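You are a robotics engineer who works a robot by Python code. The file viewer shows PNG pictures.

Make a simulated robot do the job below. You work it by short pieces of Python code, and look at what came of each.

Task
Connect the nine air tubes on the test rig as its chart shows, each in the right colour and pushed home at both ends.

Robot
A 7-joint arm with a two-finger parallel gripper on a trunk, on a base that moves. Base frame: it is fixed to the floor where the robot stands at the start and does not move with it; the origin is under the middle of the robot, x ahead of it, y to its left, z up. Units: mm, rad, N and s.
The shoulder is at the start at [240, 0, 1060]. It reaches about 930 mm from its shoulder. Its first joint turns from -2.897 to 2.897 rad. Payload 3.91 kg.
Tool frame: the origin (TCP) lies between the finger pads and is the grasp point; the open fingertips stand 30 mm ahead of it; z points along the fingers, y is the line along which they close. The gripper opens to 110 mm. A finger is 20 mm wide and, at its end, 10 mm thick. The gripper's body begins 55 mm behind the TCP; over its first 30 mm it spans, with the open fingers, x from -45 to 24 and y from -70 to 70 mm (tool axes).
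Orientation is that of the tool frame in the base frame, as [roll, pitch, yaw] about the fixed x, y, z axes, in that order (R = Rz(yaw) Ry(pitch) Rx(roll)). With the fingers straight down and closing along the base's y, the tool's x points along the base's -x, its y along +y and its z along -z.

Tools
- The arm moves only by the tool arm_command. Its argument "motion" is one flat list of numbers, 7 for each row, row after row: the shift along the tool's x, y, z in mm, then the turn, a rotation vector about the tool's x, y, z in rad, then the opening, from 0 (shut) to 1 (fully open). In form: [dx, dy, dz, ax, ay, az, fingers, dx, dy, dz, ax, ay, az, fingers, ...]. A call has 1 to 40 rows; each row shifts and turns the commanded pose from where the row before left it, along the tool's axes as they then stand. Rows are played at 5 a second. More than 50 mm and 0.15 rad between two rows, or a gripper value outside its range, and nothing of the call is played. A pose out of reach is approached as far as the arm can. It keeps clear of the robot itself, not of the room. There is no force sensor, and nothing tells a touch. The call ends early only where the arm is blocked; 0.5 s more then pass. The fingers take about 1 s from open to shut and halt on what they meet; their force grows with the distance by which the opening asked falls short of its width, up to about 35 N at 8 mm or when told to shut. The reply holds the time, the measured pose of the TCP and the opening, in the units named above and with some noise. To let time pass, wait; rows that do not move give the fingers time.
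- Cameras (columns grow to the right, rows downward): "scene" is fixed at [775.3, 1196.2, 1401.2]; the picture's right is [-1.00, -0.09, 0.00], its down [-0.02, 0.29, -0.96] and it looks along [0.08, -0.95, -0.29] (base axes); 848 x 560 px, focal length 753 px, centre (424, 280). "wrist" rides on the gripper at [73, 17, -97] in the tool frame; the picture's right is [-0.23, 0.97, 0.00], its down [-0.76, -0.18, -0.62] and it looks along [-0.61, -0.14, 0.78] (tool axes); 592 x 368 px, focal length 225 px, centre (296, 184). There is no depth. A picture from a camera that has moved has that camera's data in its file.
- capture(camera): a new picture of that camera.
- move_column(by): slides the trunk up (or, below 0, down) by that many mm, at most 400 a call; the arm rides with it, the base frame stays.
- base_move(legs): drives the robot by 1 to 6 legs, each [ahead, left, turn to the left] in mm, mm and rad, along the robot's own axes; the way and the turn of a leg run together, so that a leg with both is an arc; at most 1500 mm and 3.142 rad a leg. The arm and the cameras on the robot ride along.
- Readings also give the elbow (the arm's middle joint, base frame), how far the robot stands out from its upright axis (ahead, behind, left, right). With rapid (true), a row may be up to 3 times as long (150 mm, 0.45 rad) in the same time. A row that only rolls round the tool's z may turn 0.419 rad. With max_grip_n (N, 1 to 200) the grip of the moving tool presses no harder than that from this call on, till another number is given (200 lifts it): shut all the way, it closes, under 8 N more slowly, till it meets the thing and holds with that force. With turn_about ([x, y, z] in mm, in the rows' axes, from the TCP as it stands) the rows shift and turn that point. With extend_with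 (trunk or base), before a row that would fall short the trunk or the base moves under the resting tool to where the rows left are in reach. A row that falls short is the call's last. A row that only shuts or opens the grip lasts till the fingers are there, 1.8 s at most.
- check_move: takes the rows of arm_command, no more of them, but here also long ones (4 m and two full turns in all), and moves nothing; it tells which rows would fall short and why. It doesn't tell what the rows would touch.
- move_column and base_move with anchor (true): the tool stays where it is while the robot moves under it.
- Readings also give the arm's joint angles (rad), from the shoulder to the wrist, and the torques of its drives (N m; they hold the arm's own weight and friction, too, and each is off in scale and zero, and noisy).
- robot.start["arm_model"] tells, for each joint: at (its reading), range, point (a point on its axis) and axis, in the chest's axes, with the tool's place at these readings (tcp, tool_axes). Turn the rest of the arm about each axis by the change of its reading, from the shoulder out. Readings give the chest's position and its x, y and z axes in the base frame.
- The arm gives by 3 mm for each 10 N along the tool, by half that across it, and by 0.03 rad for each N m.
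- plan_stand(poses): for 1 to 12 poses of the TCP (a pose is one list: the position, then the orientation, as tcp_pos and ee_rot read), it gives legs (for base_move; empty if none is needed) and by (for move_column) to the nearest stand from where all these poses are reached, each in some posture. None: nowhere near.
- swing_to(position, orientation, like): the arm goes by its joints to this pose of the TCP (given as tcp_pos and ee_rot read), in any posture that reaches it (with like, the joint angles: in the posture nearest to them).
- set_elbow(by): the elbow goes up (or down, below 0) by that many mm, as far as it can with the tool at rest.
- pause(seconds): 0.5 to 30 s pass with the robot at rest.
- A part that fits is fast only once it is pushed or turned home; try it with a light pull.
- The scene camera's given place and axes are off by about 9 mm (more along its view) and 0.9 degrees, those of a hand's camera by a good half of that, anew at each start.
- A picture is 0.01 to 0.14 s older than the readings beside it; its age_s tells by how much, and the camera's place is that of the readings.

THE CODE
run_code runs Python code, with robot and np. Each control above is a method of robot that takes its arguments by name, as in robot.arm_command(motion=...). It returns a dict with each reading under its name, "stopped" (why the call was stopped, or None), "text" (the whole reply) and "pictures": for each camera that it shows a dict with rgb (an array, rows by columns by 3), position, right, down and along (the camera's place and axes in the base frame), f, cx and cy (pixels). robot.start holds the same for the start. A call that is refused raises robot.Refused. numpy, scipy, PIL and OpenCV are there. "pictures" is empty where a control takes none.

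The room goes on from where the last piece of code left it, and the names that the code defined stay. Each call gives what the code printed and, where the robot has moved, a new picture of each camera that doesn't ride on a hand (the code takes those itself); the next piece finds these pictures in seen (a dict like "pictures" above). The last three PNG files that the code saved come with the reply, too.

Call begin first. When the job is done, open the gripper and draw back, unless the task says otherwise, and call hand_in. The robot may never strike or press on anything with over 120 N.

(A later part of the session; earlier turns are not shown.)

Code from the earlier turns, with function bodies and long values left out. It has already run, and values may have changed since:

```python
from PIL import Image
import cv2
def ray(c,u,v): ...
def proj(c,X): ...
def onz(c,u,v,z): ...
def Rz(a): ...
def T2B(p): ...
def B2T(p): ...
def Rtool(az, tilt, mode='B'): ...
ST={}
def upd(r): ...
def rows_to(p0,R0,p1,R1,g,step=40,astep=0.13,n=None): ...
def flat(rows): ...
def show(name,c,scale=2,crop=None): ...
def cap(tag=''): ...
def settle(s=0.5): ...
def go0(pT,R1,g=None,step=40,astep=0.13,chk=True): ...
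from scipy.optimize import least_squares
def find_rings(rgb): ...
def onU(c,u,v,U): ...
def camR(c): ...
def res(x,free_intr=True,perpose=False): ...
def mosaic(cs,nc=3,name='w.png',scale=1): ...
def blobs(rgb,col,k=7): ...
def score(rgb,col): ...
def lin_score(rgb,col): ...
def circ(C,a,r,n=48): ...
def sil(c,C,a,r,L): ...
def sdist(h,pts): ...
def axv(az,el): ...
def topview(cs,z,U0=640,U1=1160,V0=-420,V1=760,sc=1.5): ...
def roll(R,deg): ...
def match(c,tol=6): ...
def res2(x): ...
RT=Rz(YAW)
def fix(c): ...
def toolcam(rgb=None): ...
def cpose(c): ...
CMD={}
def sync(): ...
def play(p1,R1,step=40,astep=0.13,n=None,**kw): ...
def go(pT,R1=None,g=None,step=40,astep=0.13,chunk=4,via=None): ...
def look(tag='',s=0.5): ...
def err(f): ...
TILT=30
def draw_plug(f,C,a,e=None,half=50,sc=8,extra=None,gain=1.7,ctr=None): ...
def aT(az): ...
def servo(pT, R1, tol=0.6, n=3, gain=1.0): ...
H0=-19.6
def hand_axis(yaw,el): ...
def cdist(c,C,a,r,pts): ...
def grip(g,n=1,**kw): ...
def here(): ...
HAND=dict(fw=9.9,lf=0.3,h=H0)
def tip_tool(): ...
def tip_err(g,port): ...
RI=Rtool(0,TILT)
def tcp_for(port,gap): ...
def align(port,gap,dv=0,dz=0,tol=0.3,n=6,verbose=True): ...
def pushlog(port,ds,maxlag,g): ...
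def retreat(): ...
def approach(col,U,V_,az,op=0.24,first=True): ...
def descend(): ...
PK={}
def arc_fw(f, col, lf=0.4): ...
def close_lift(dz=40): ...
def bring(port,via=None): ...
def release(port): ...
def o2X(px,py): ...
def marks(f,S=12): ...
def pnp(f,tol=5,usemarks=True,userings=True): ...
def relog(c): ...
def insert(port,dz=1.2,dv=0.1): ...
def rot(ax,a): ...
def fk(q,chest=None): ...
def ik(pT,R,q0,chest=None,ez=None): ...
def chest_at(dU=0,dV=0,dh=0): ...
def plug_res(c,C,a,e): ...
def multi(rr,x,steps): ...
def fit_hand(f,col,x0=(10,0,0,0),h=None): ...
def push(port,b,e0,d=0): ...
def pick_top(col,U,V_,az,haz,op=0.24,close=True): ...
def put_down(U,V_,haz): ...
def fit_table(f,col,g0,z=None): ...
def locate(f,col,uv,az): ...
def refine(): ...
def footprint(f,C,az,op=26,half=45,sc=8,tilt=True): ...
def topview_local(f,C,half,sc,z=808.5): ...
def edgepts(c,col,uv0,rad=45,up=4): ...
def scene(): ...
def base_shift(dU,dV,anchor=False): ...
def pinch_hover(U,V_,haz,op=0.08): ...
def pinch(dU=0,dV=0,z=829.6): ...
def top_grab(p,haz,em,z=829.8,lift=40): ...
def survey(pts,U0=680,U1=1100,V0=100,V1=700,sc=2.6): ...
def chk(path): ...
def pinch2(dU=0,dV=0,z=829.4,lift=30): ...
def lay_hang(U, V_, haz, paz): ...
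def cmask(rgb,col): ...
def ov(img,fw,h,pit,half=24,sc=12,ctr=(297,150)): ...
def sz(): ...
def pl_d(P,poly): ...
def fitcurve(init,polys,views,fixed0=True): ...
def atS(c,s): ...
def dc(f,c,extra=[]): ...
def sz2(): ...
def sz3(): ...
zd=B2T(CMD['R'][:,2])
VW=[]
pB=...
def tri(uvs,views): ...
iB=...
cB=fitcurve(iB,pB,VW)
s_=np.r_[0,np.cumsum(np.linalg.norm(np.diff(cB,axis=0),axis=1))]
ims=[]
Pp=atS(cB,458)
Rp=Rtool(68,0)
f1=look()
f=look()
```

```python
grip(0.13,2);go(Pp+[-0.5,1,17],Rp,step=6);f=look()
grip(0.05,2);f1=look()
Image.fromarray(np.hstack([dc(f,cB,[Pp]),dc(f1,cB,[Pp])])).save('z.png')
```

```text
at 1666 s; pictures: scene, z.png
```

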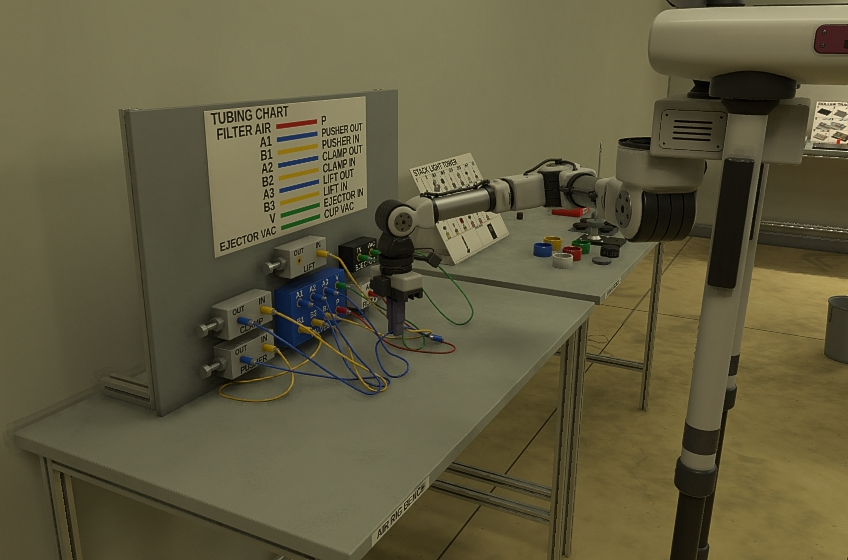

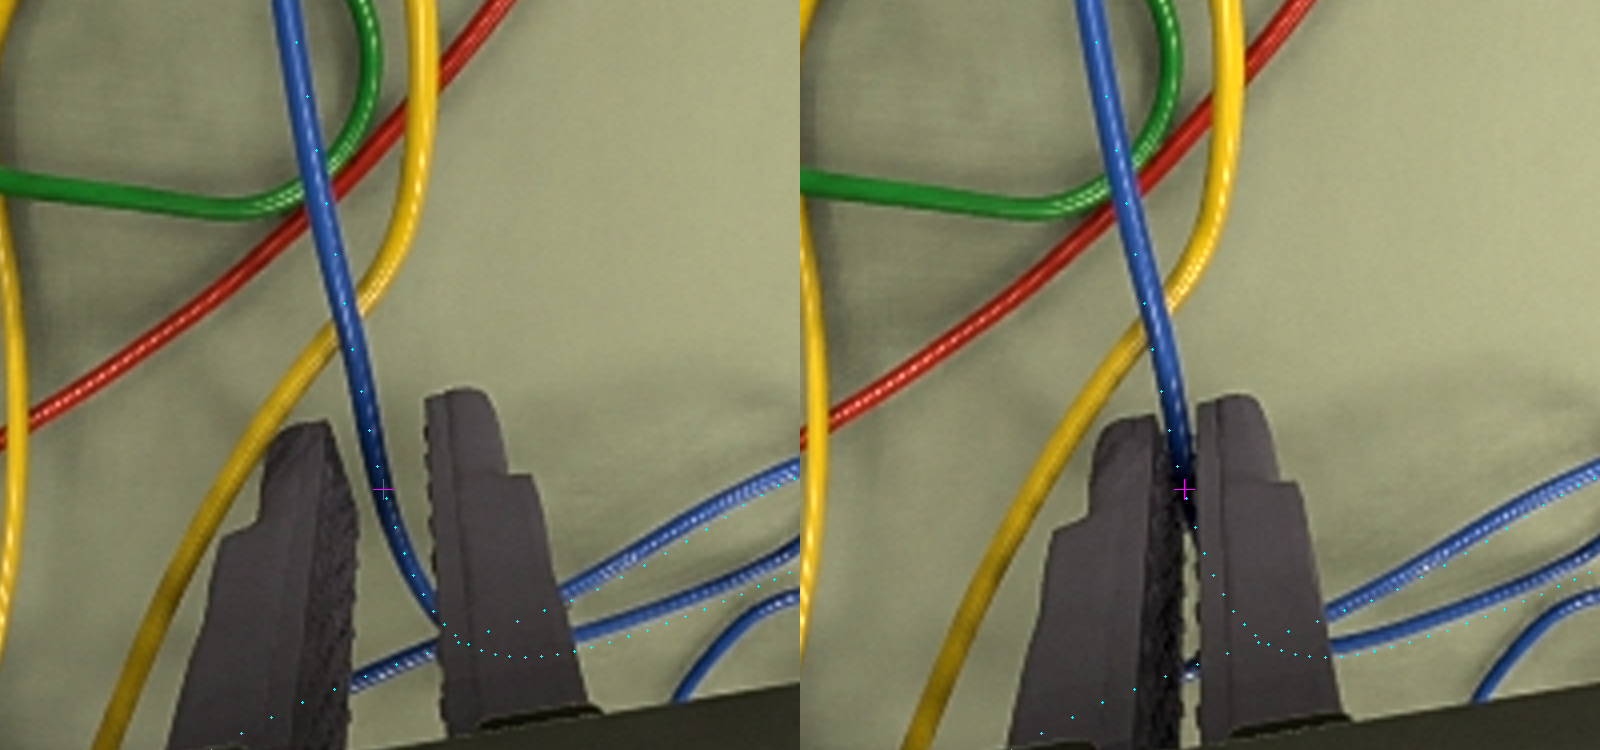

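```python
grip(0.0,2);settle();print(ST['r']['opening'],here())
ims=[]
for p in ([945,195,900],[940,225,930],[920,245,965],[890,240,1000]):
    go(p,Rp,step=8);f=look();print(p,err(f)[0],ST['r']['opening']);ims.append(cv2.resize(scene()['rgb'][235:395,290:520],None,fx=3.5,fy=3.5,interpolation=cv2.INTER_CUBIC))
    if np.linalg.norm(err(f)[0])>4: break
while len(ims)<4: ims.append(ims[0]*0)
Image.fromarray(np.vstack([np.hstack(ims[:2]),np.hstack(ims[2:])])).save('a.png');show('w.png',f)
```

```text
2.3 [939.8971972  164.59406795 875.84622689]
[945, 195, 900] [ 0.53 -1.02  0.73] 2.3
[940, 225, 930] [ 1.7  -1.07 -0.88] 2.3
[920, 245, 965] [ 1.5  -1.38 -1.35] 2.3
[890, 240, 1000] [ 0.75 -2.01  0.5 ] 2.3
at 1678 s; pictures: scene, a.png, w.png
```

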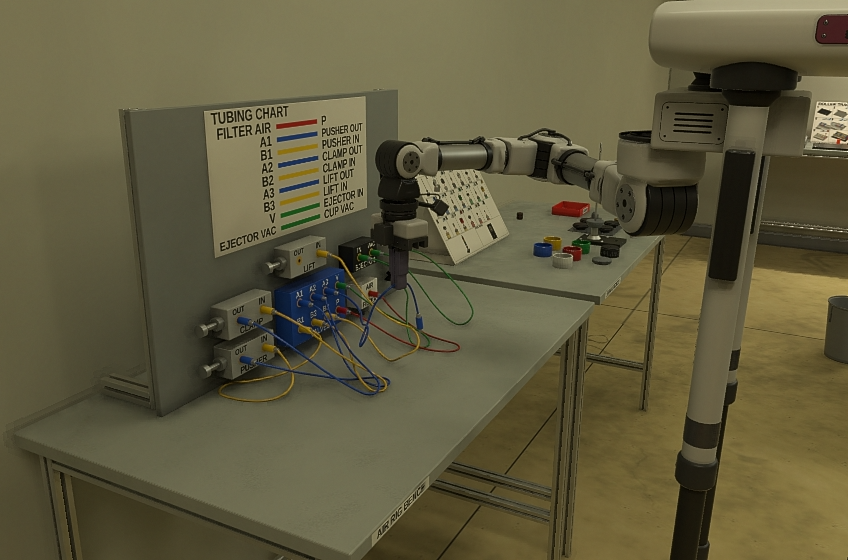

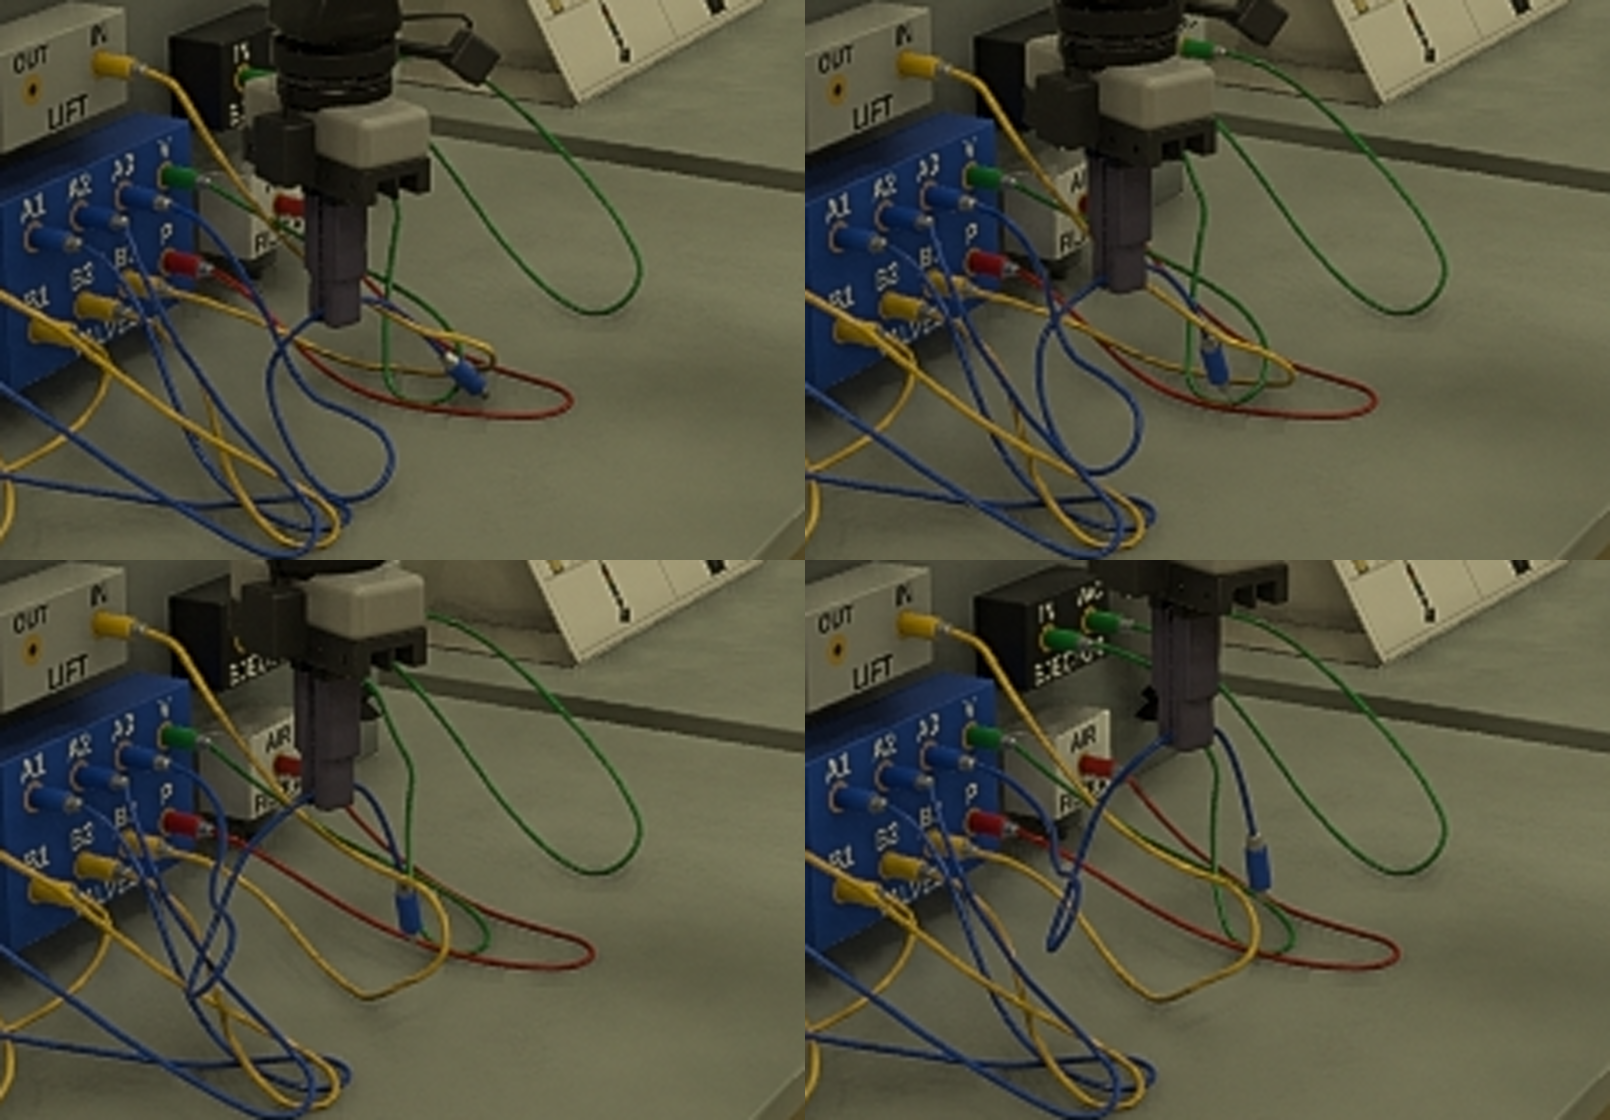

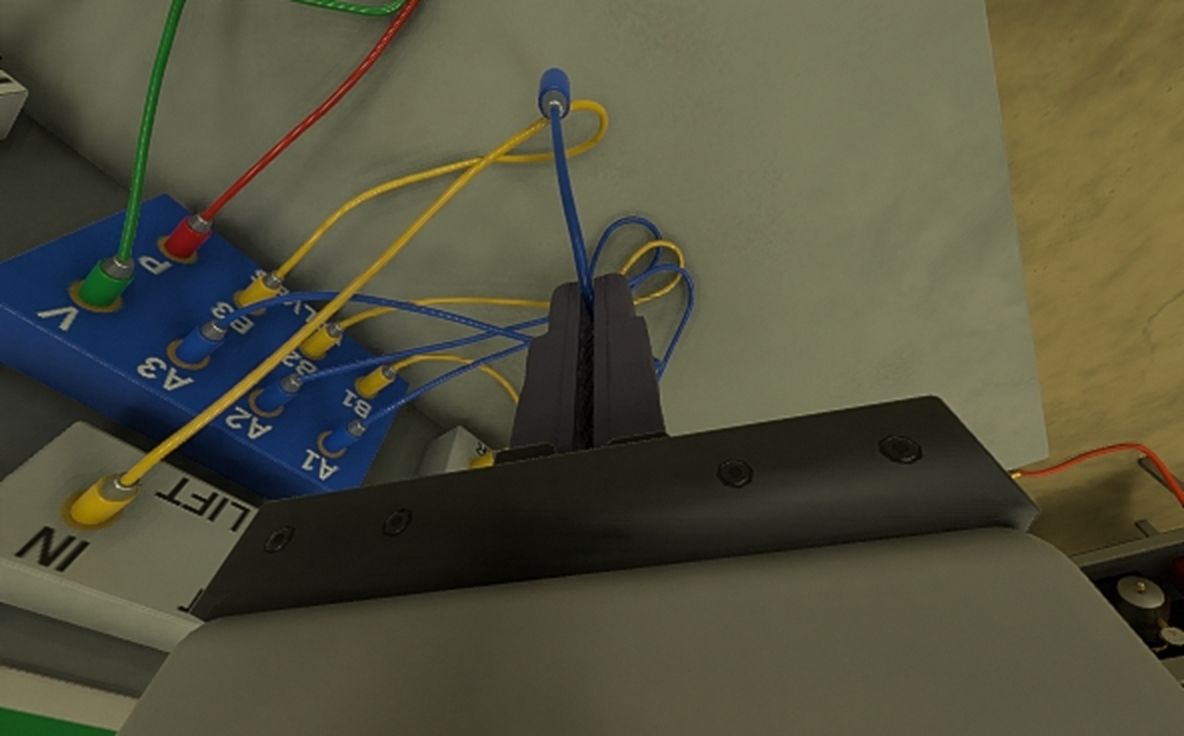

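```python
Rq=Rtool(82,0)
go([815,150,960],Rq,step=15,astep=0.08)
go([805,115,925],Rq,step=10);f=look();ez=err(f)[0][2];s1=sz()
for p in ([805,118,900],[806,130,875],[807,145,850],[808,152,830-ez]):
    go(p,Rq,step=7)
f=look();show('w.png',f)
grip(0.1,4);settle();f=look();show('a.png',f)
```

```text
at 1693 s; pictures: scene, w.png, a.png
```

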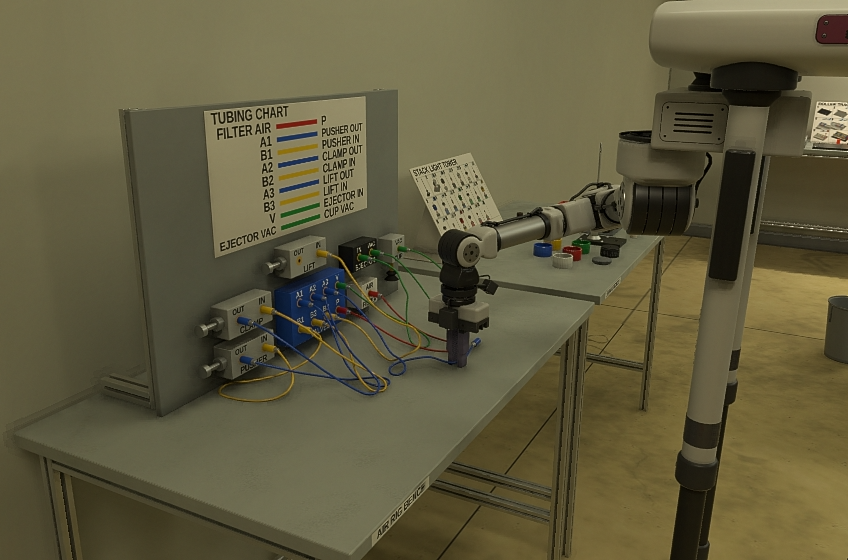

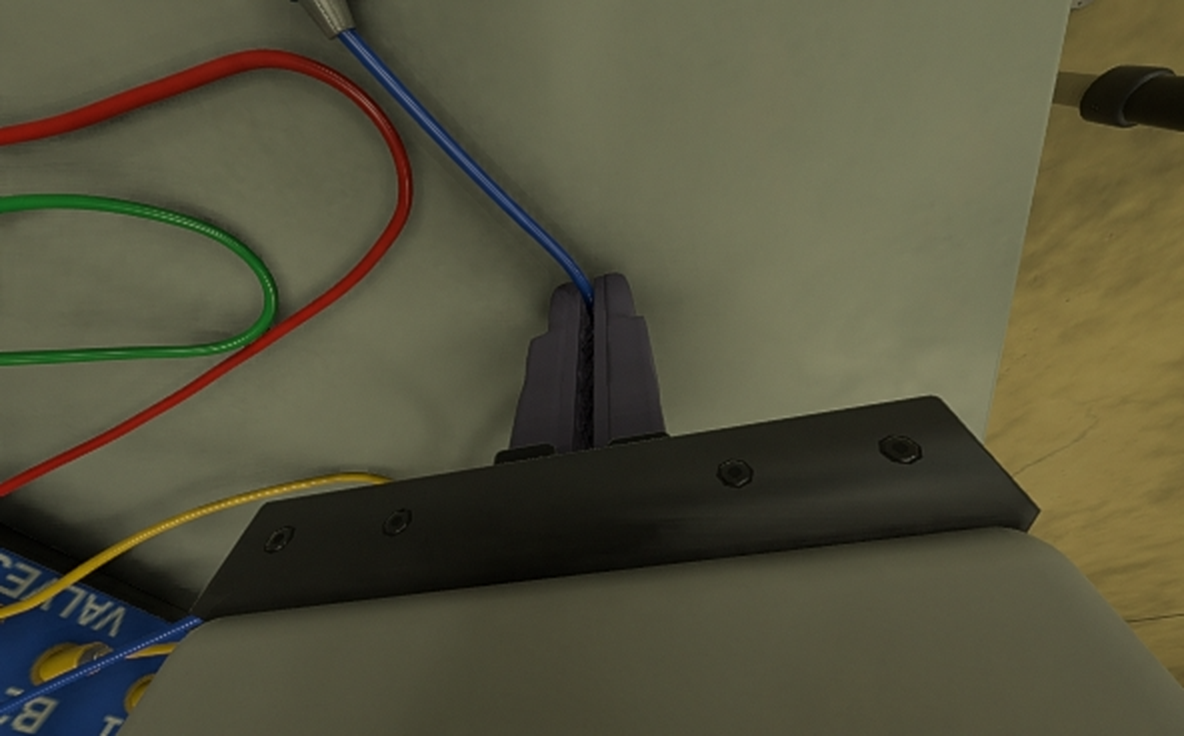

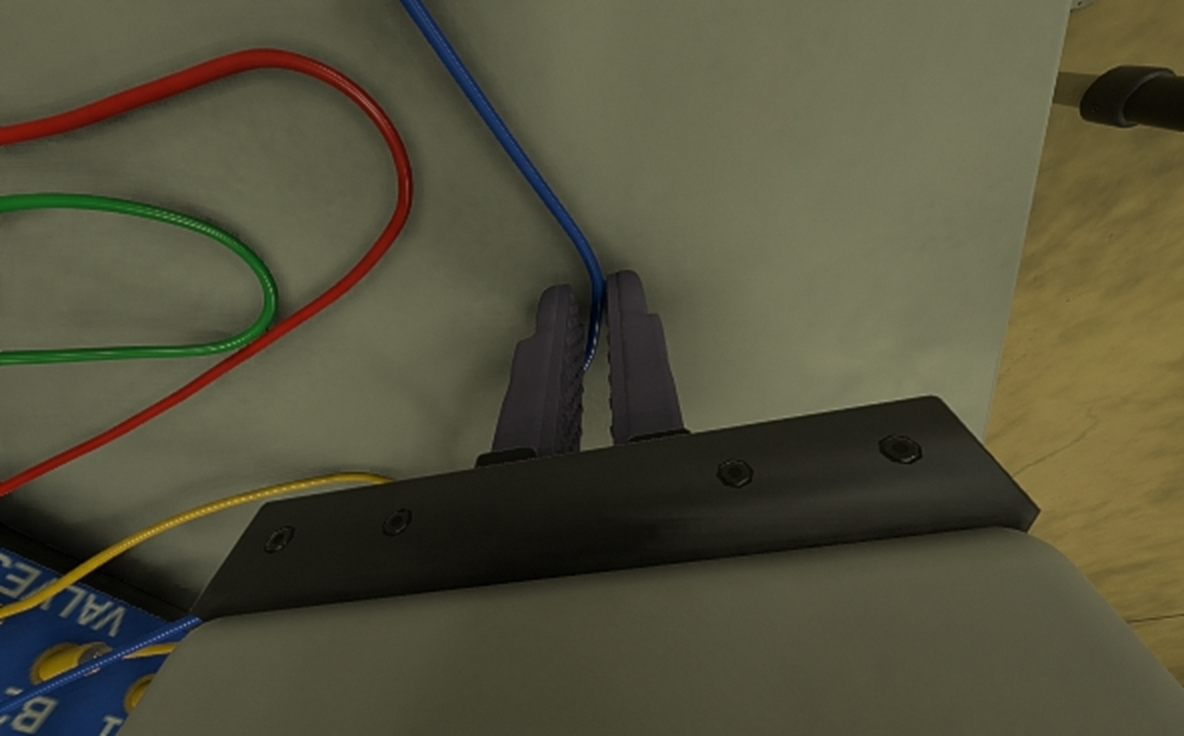

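```python
grip(0.2,2);go(here()+[0,0,70],step=12)
go([850,90,980],Rtool(30,0))
fs=survey([[840,60,990],[880,180,1030]],U0=690,U1=1000,V0=-80,V1=380,sc=2.8)
```

```text
at 1702 s; pictures: scene, top.png
```

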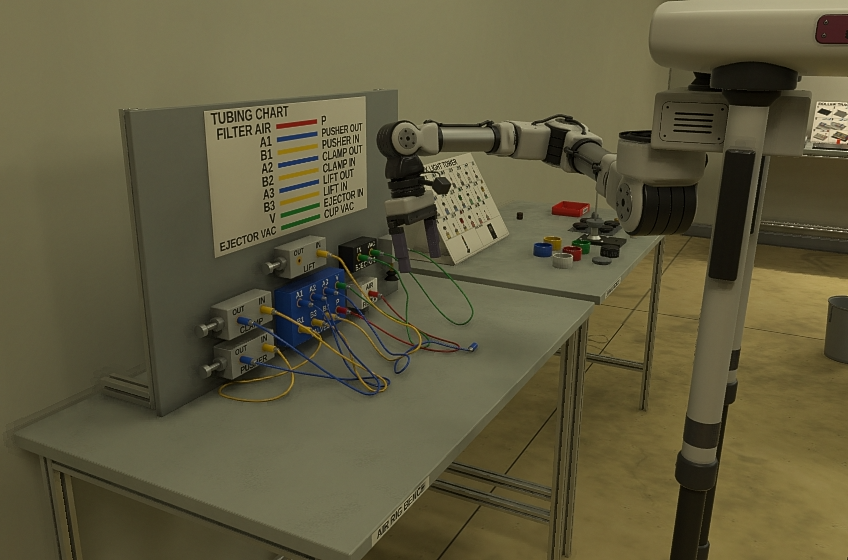

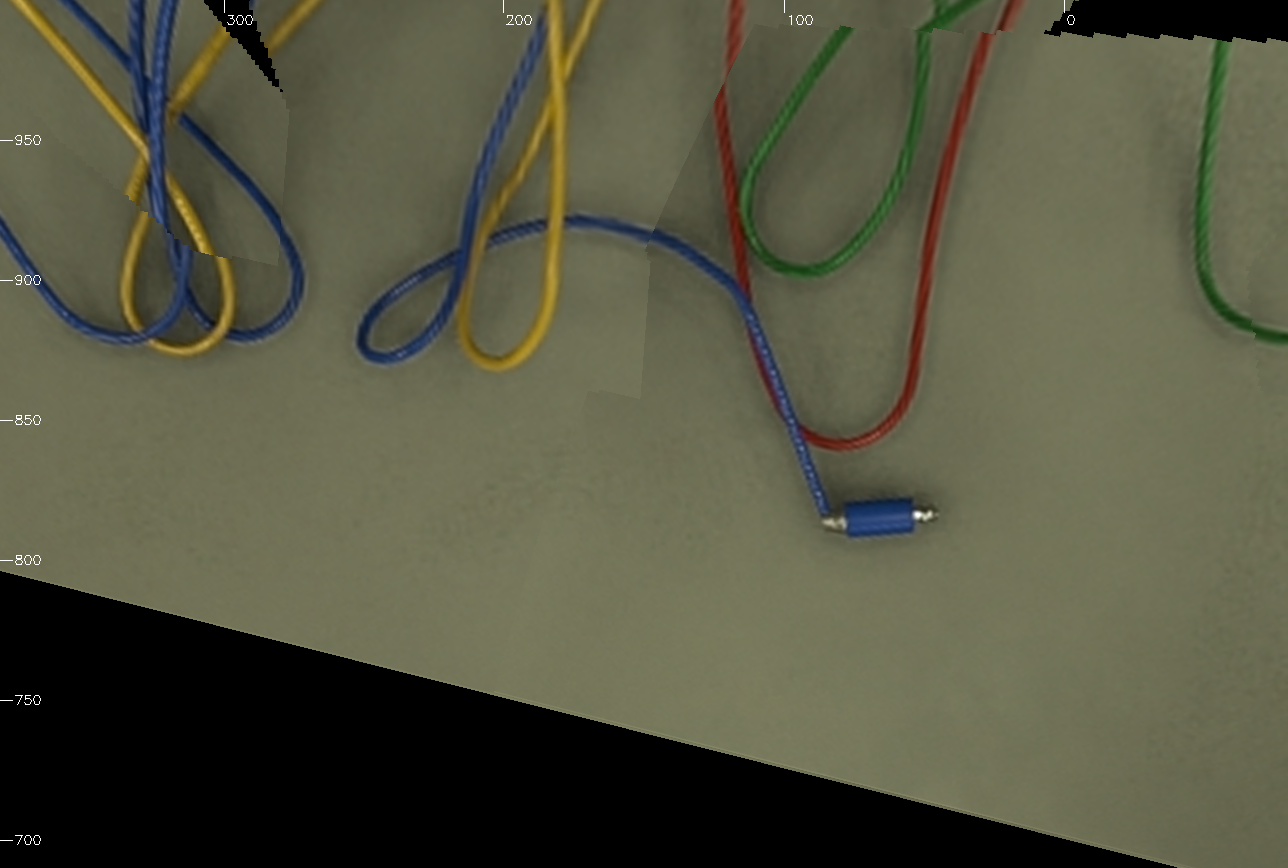

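```python
go([880,120,1030],Rtool(-10,5),g=0.2)
base_shift(-70,90)
go([815,110,950],Rtool(-55,20))
print(chk([([815,77,880],Rtool(-87,TILT)),([815,75,828],Rtool(-87,TILT)),([760,130,850],Rtool(-87,TILT)),([740,230,860],Rtool(-75,TILT)),([800,280,980],Rtool(-40,TILT)),(tcp_for('LI_OUT',-20),RI)]))
approach('b',815,66,-87,op=0.2)
Image.fromarray(footprint(look(),PK['C'],PK['az'],op=22)).save('a.png')
```

```text
base [153. 248.   0.] -0.389 [ 812.  208. 1031.] [494.1, -280.8, 1211.1] [1.189, 1.696, -1.429, 2.126, 1.676, -1.585, 1.136]
every row is in reach
 hover [813.8  68.4 -86.4   0. ] 0.8 [1.203, 1.524, -1.82, 2.042, 1.059, -1.761, 2.395] [484.7, -286.5, 1130.4]
 low [813.5  71.  -86.4   0. ] 0.78 [ 0.82  2.19 -0.89]
at 1712 s; pictures: scene, z.png, w.png, a.png
```

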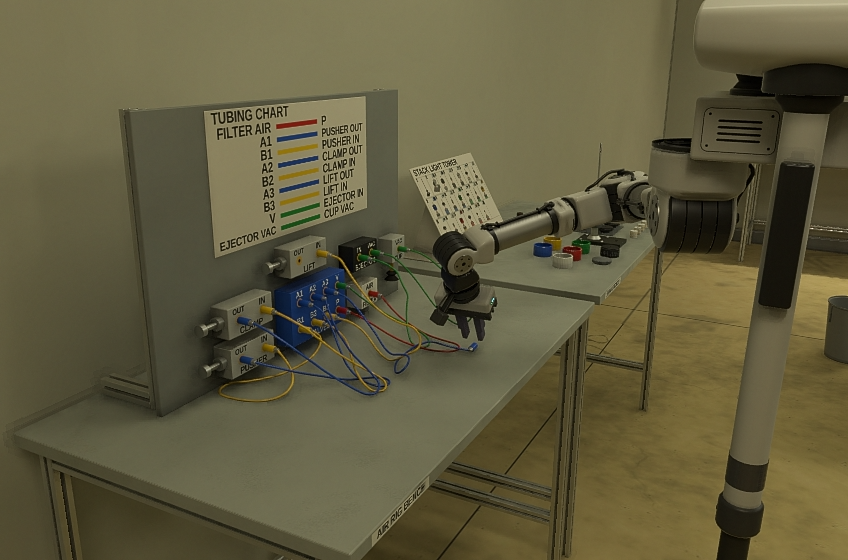

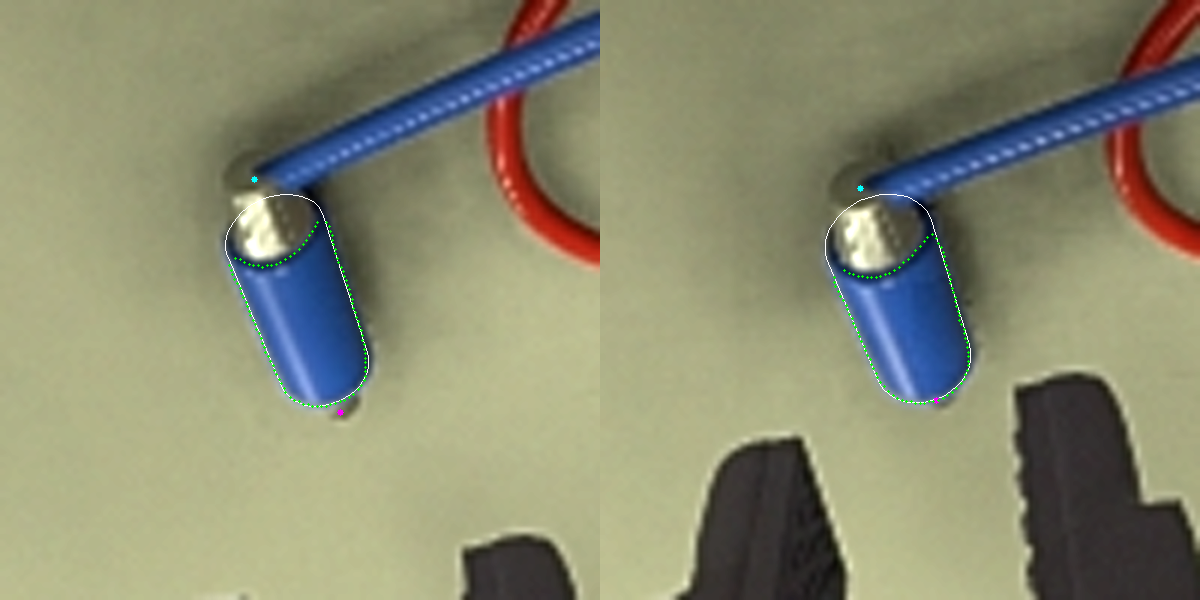

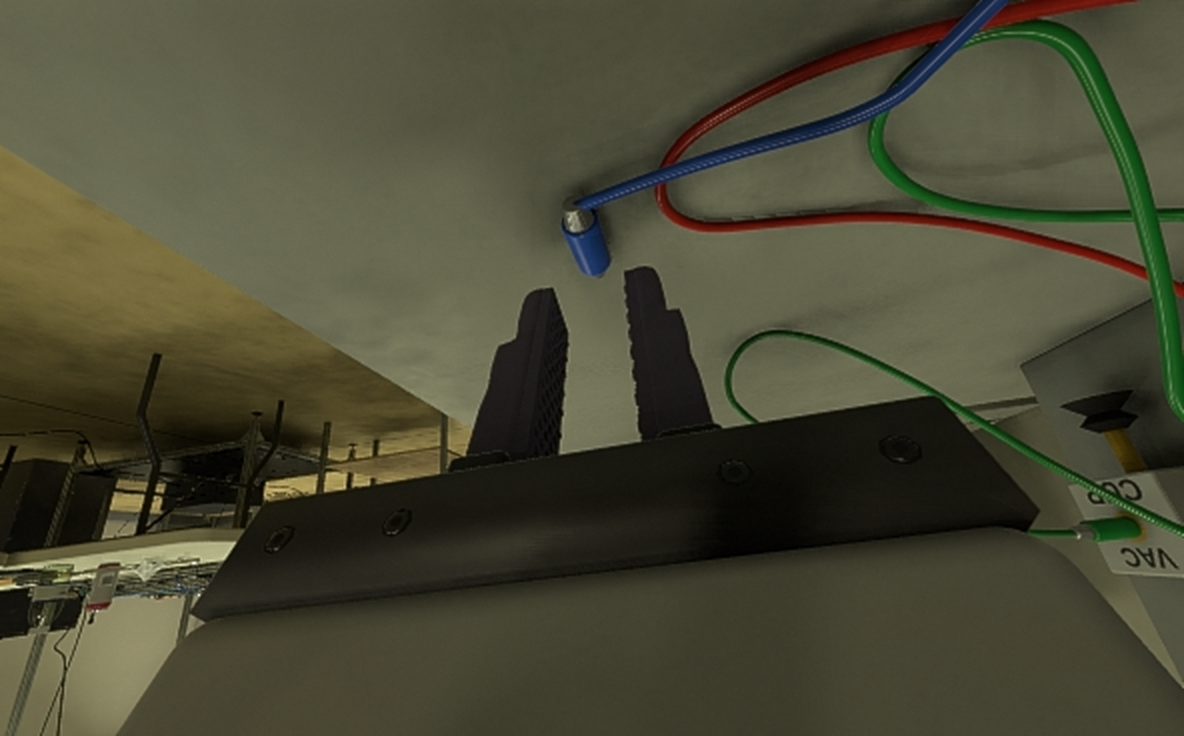

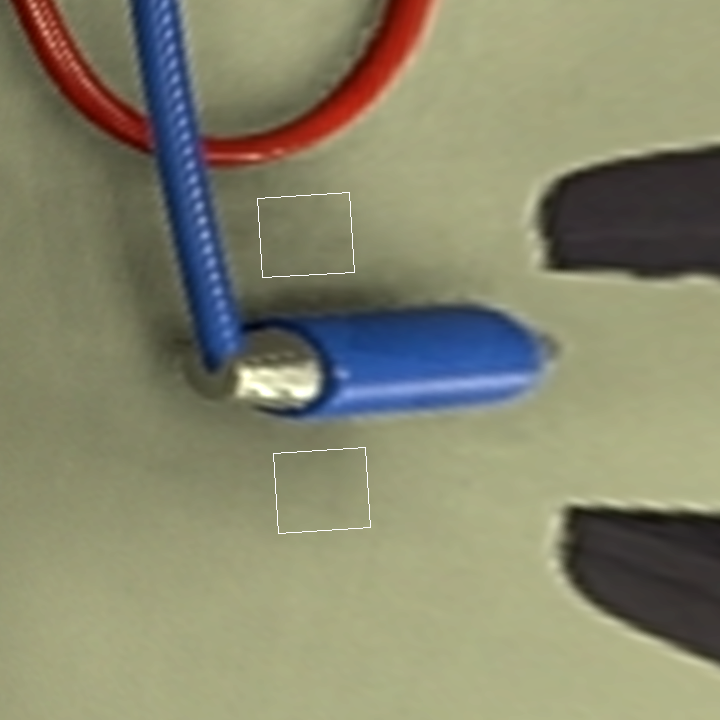

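```python
descend(); refine(); close_lift(25)
z0=np.array(Image.open('z.png'))
go([765,120,855],Rtool(-87,TILT),step=12)
go([735,220,865],Rtool(-78,TILT),step=12,astep=0.08)
f=look();show('w.png',f);Image.fromarray(cv2.resize(scene()['rgb'][250:430,290:560],None,fx=4.5,fy=4.5,interpolation=cv2.INTER_CUBIC)).save('a.png')
```

```text
near [6.92 0.66 0.1  0.  ] 0.68 [1.46 1.73 0.25]
 down [ 8.51  0.65 -0.08  0.  ] 0.76 (array([0.05, 1.63, 0.76]), array([ 0.0004, -0.0021, -0.0013]))
 arc 8.28 8.78 8.64 opening 11.4
at 1725 s; pictures: scene, z.png, w.png, a.png
```

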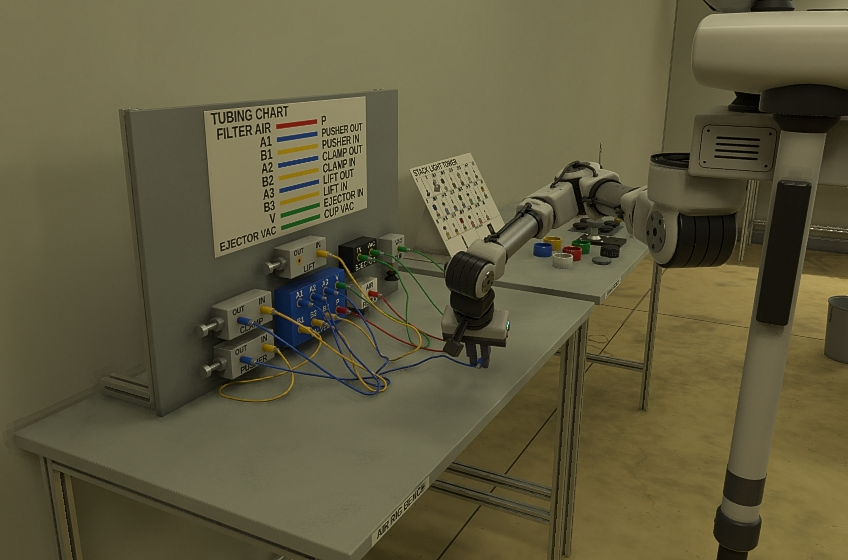

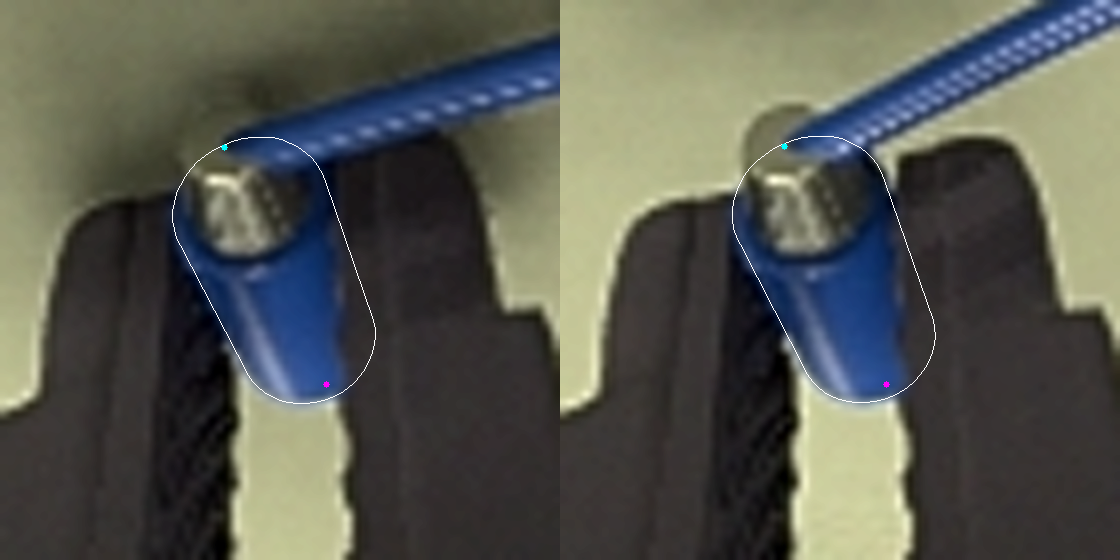

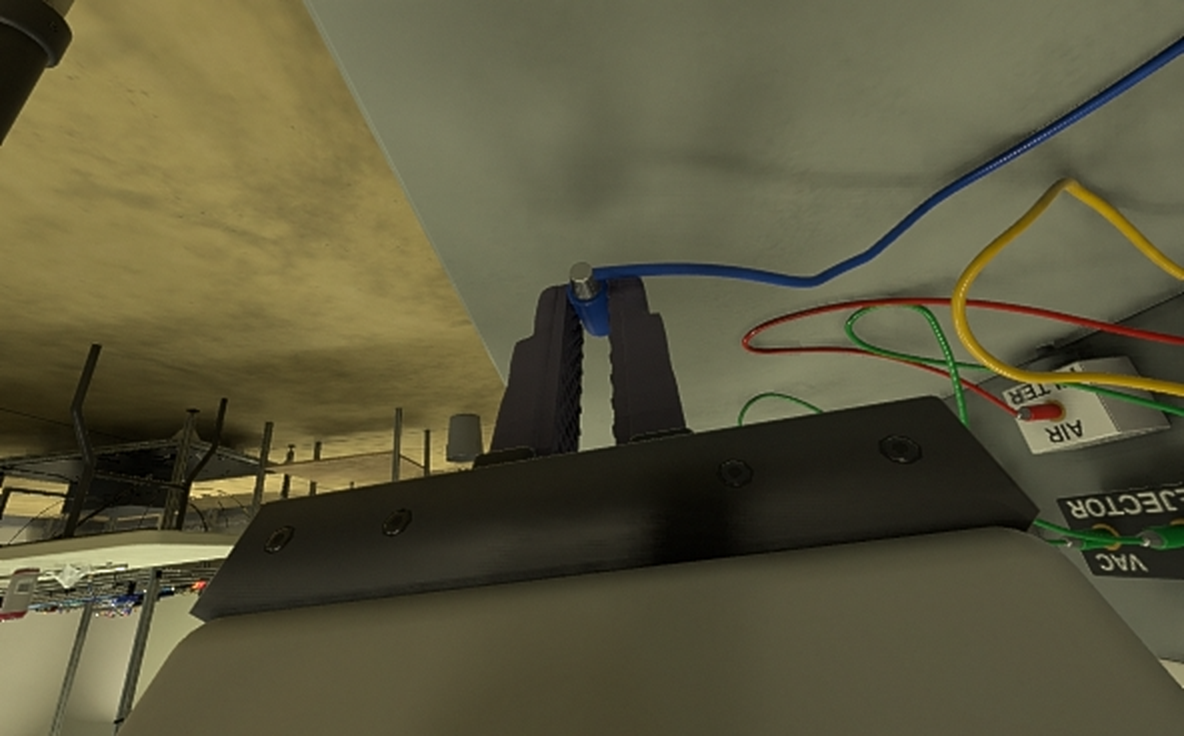

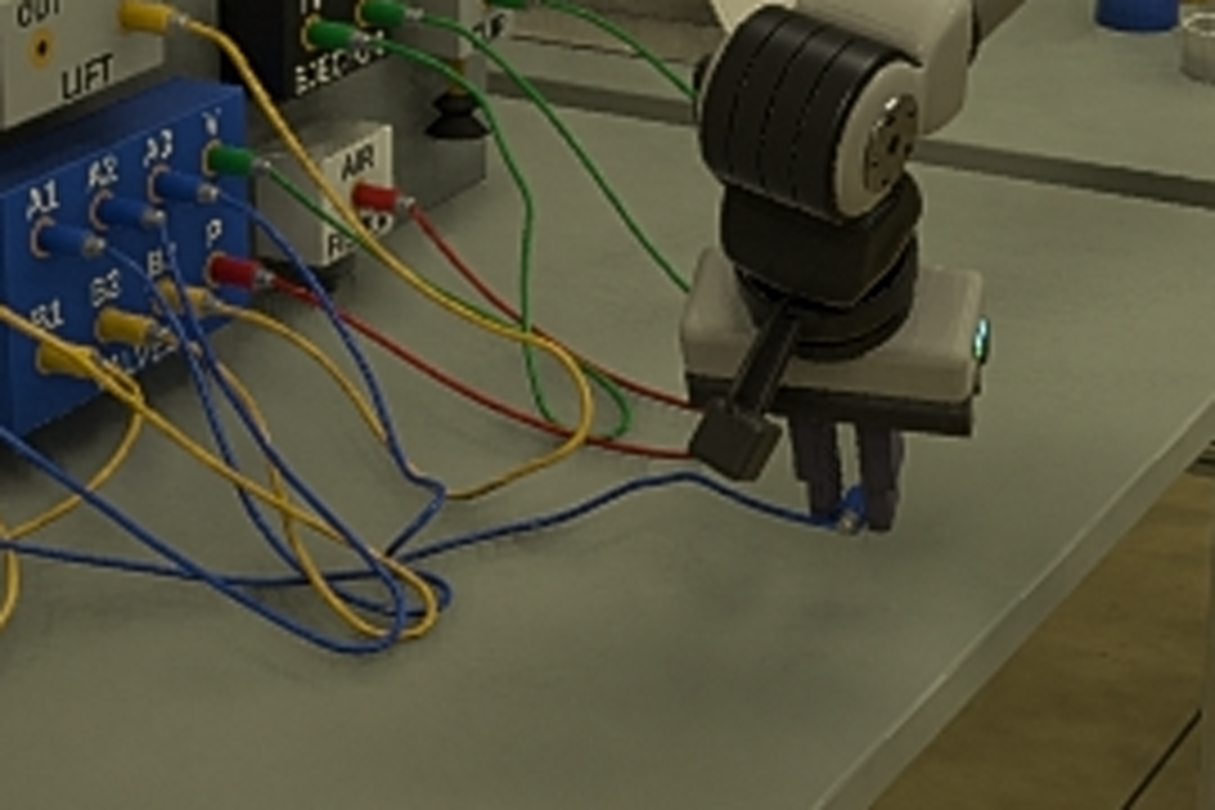

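```python
go([800,240,1000],Rtool(-80,TILT),step=15,astep=0.08)
go([890,255,1080],Rtool(-62,TILT),step=15,astep=0.08);settle();s1=sz3()
go([950,255,1065],Rtool(-10,TILT),step=15,astep=0.08);f=look();s2=sz3()
show('w.png',f);Image.fromarray(np.hstack([s1,s2])).save('a.png')
Image.fromarray(np.hstack([ov(PK['lift']['rgb'],HAND['fw'],H0,0),ov(f['rgb'],HAND['fw'],H0,0)])).save('z.png')
```

```text
at 1736 s; pictures: scene, w.png, a.png, z.png
```

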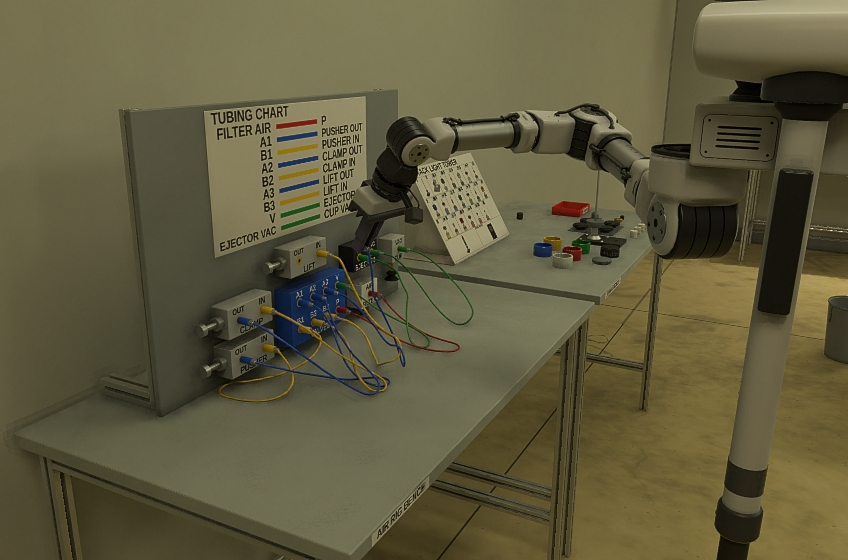

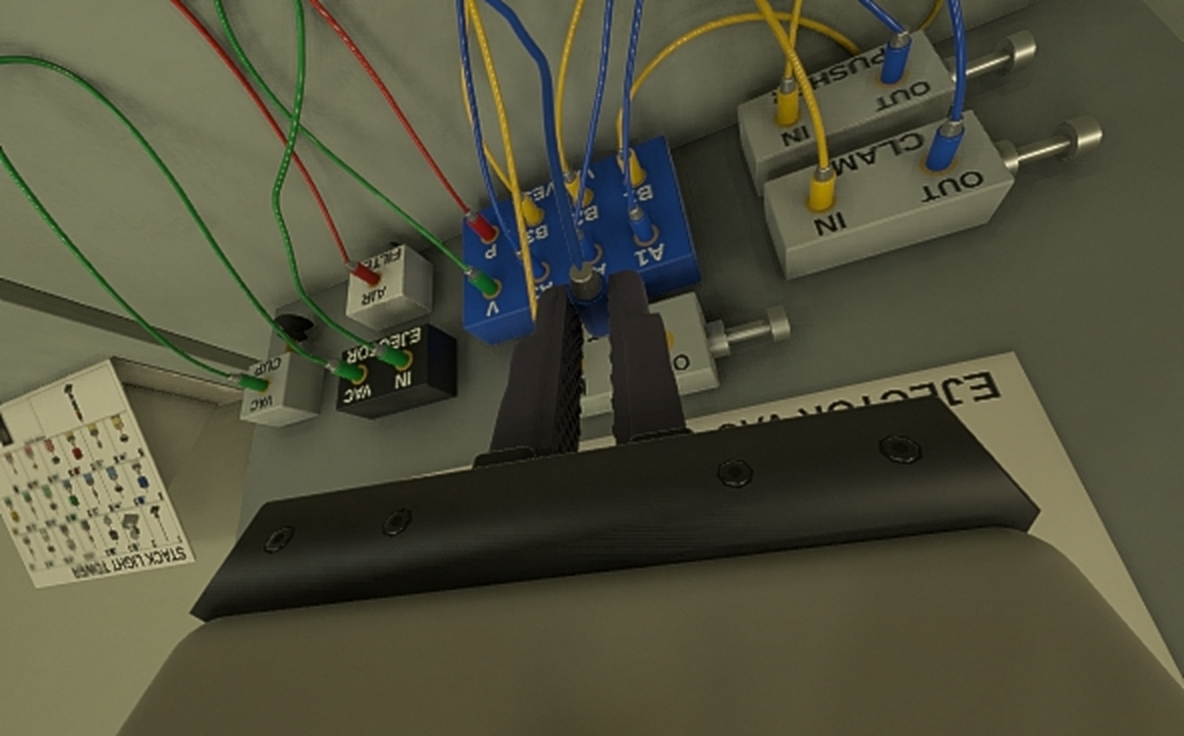

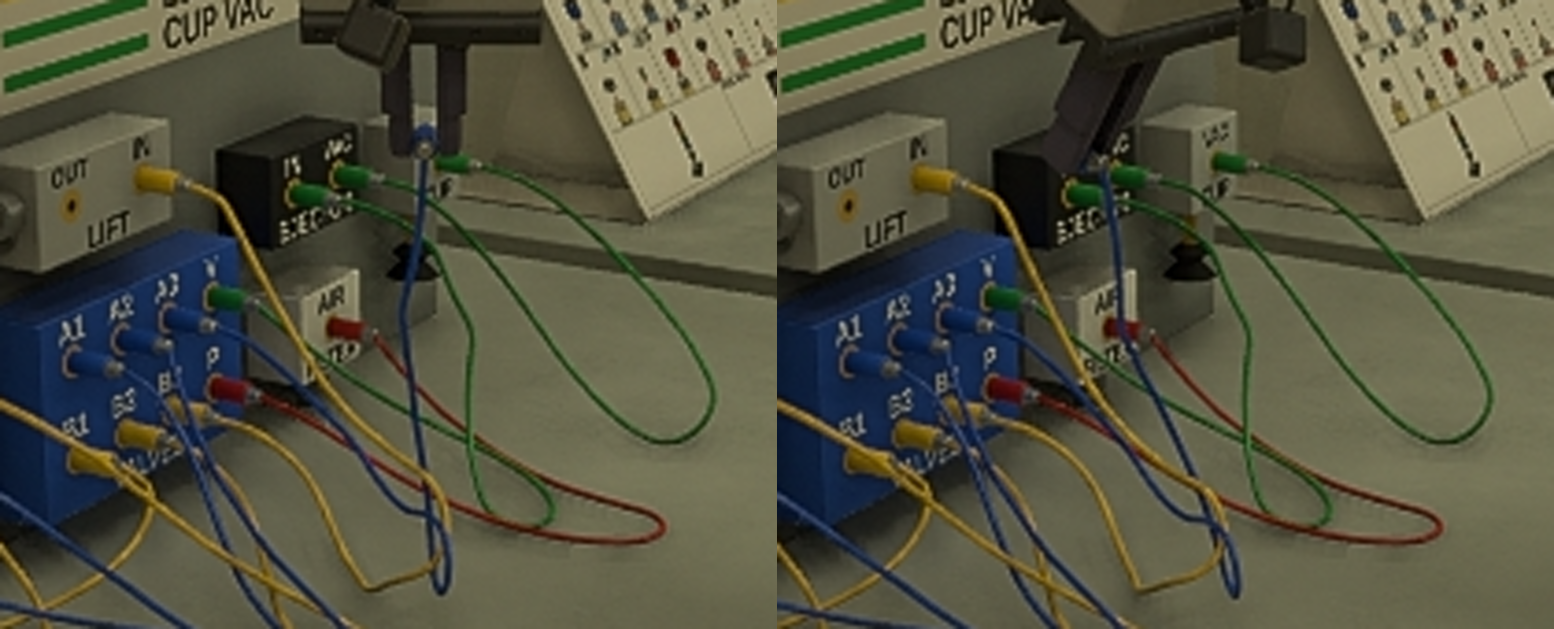

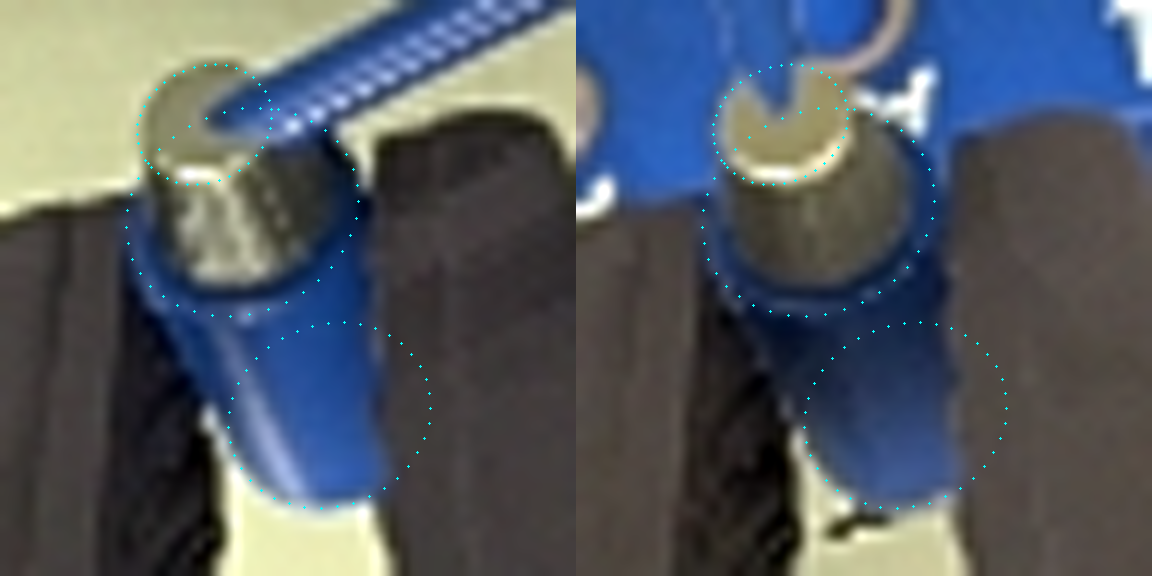

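```python
g=bring('LI_OUT',via=[([985,249,1035],0)])
Image.fromarray(np.hstack([ov(f['rgb'],HAND['fw'],H0,0),ov(g['rgb'],HAND['fw'],H0,0)])).save('z.png')
```

```text
bring 34 0.049 [] [-11.77   1.74  -0.06] [629.5, -241.1, 1192.6] [0.789, 1.682, -1.583, 1.538, 1.302, -1.19, 0.834]
at 1739 s; pictures: scene, w.png, z.png
```

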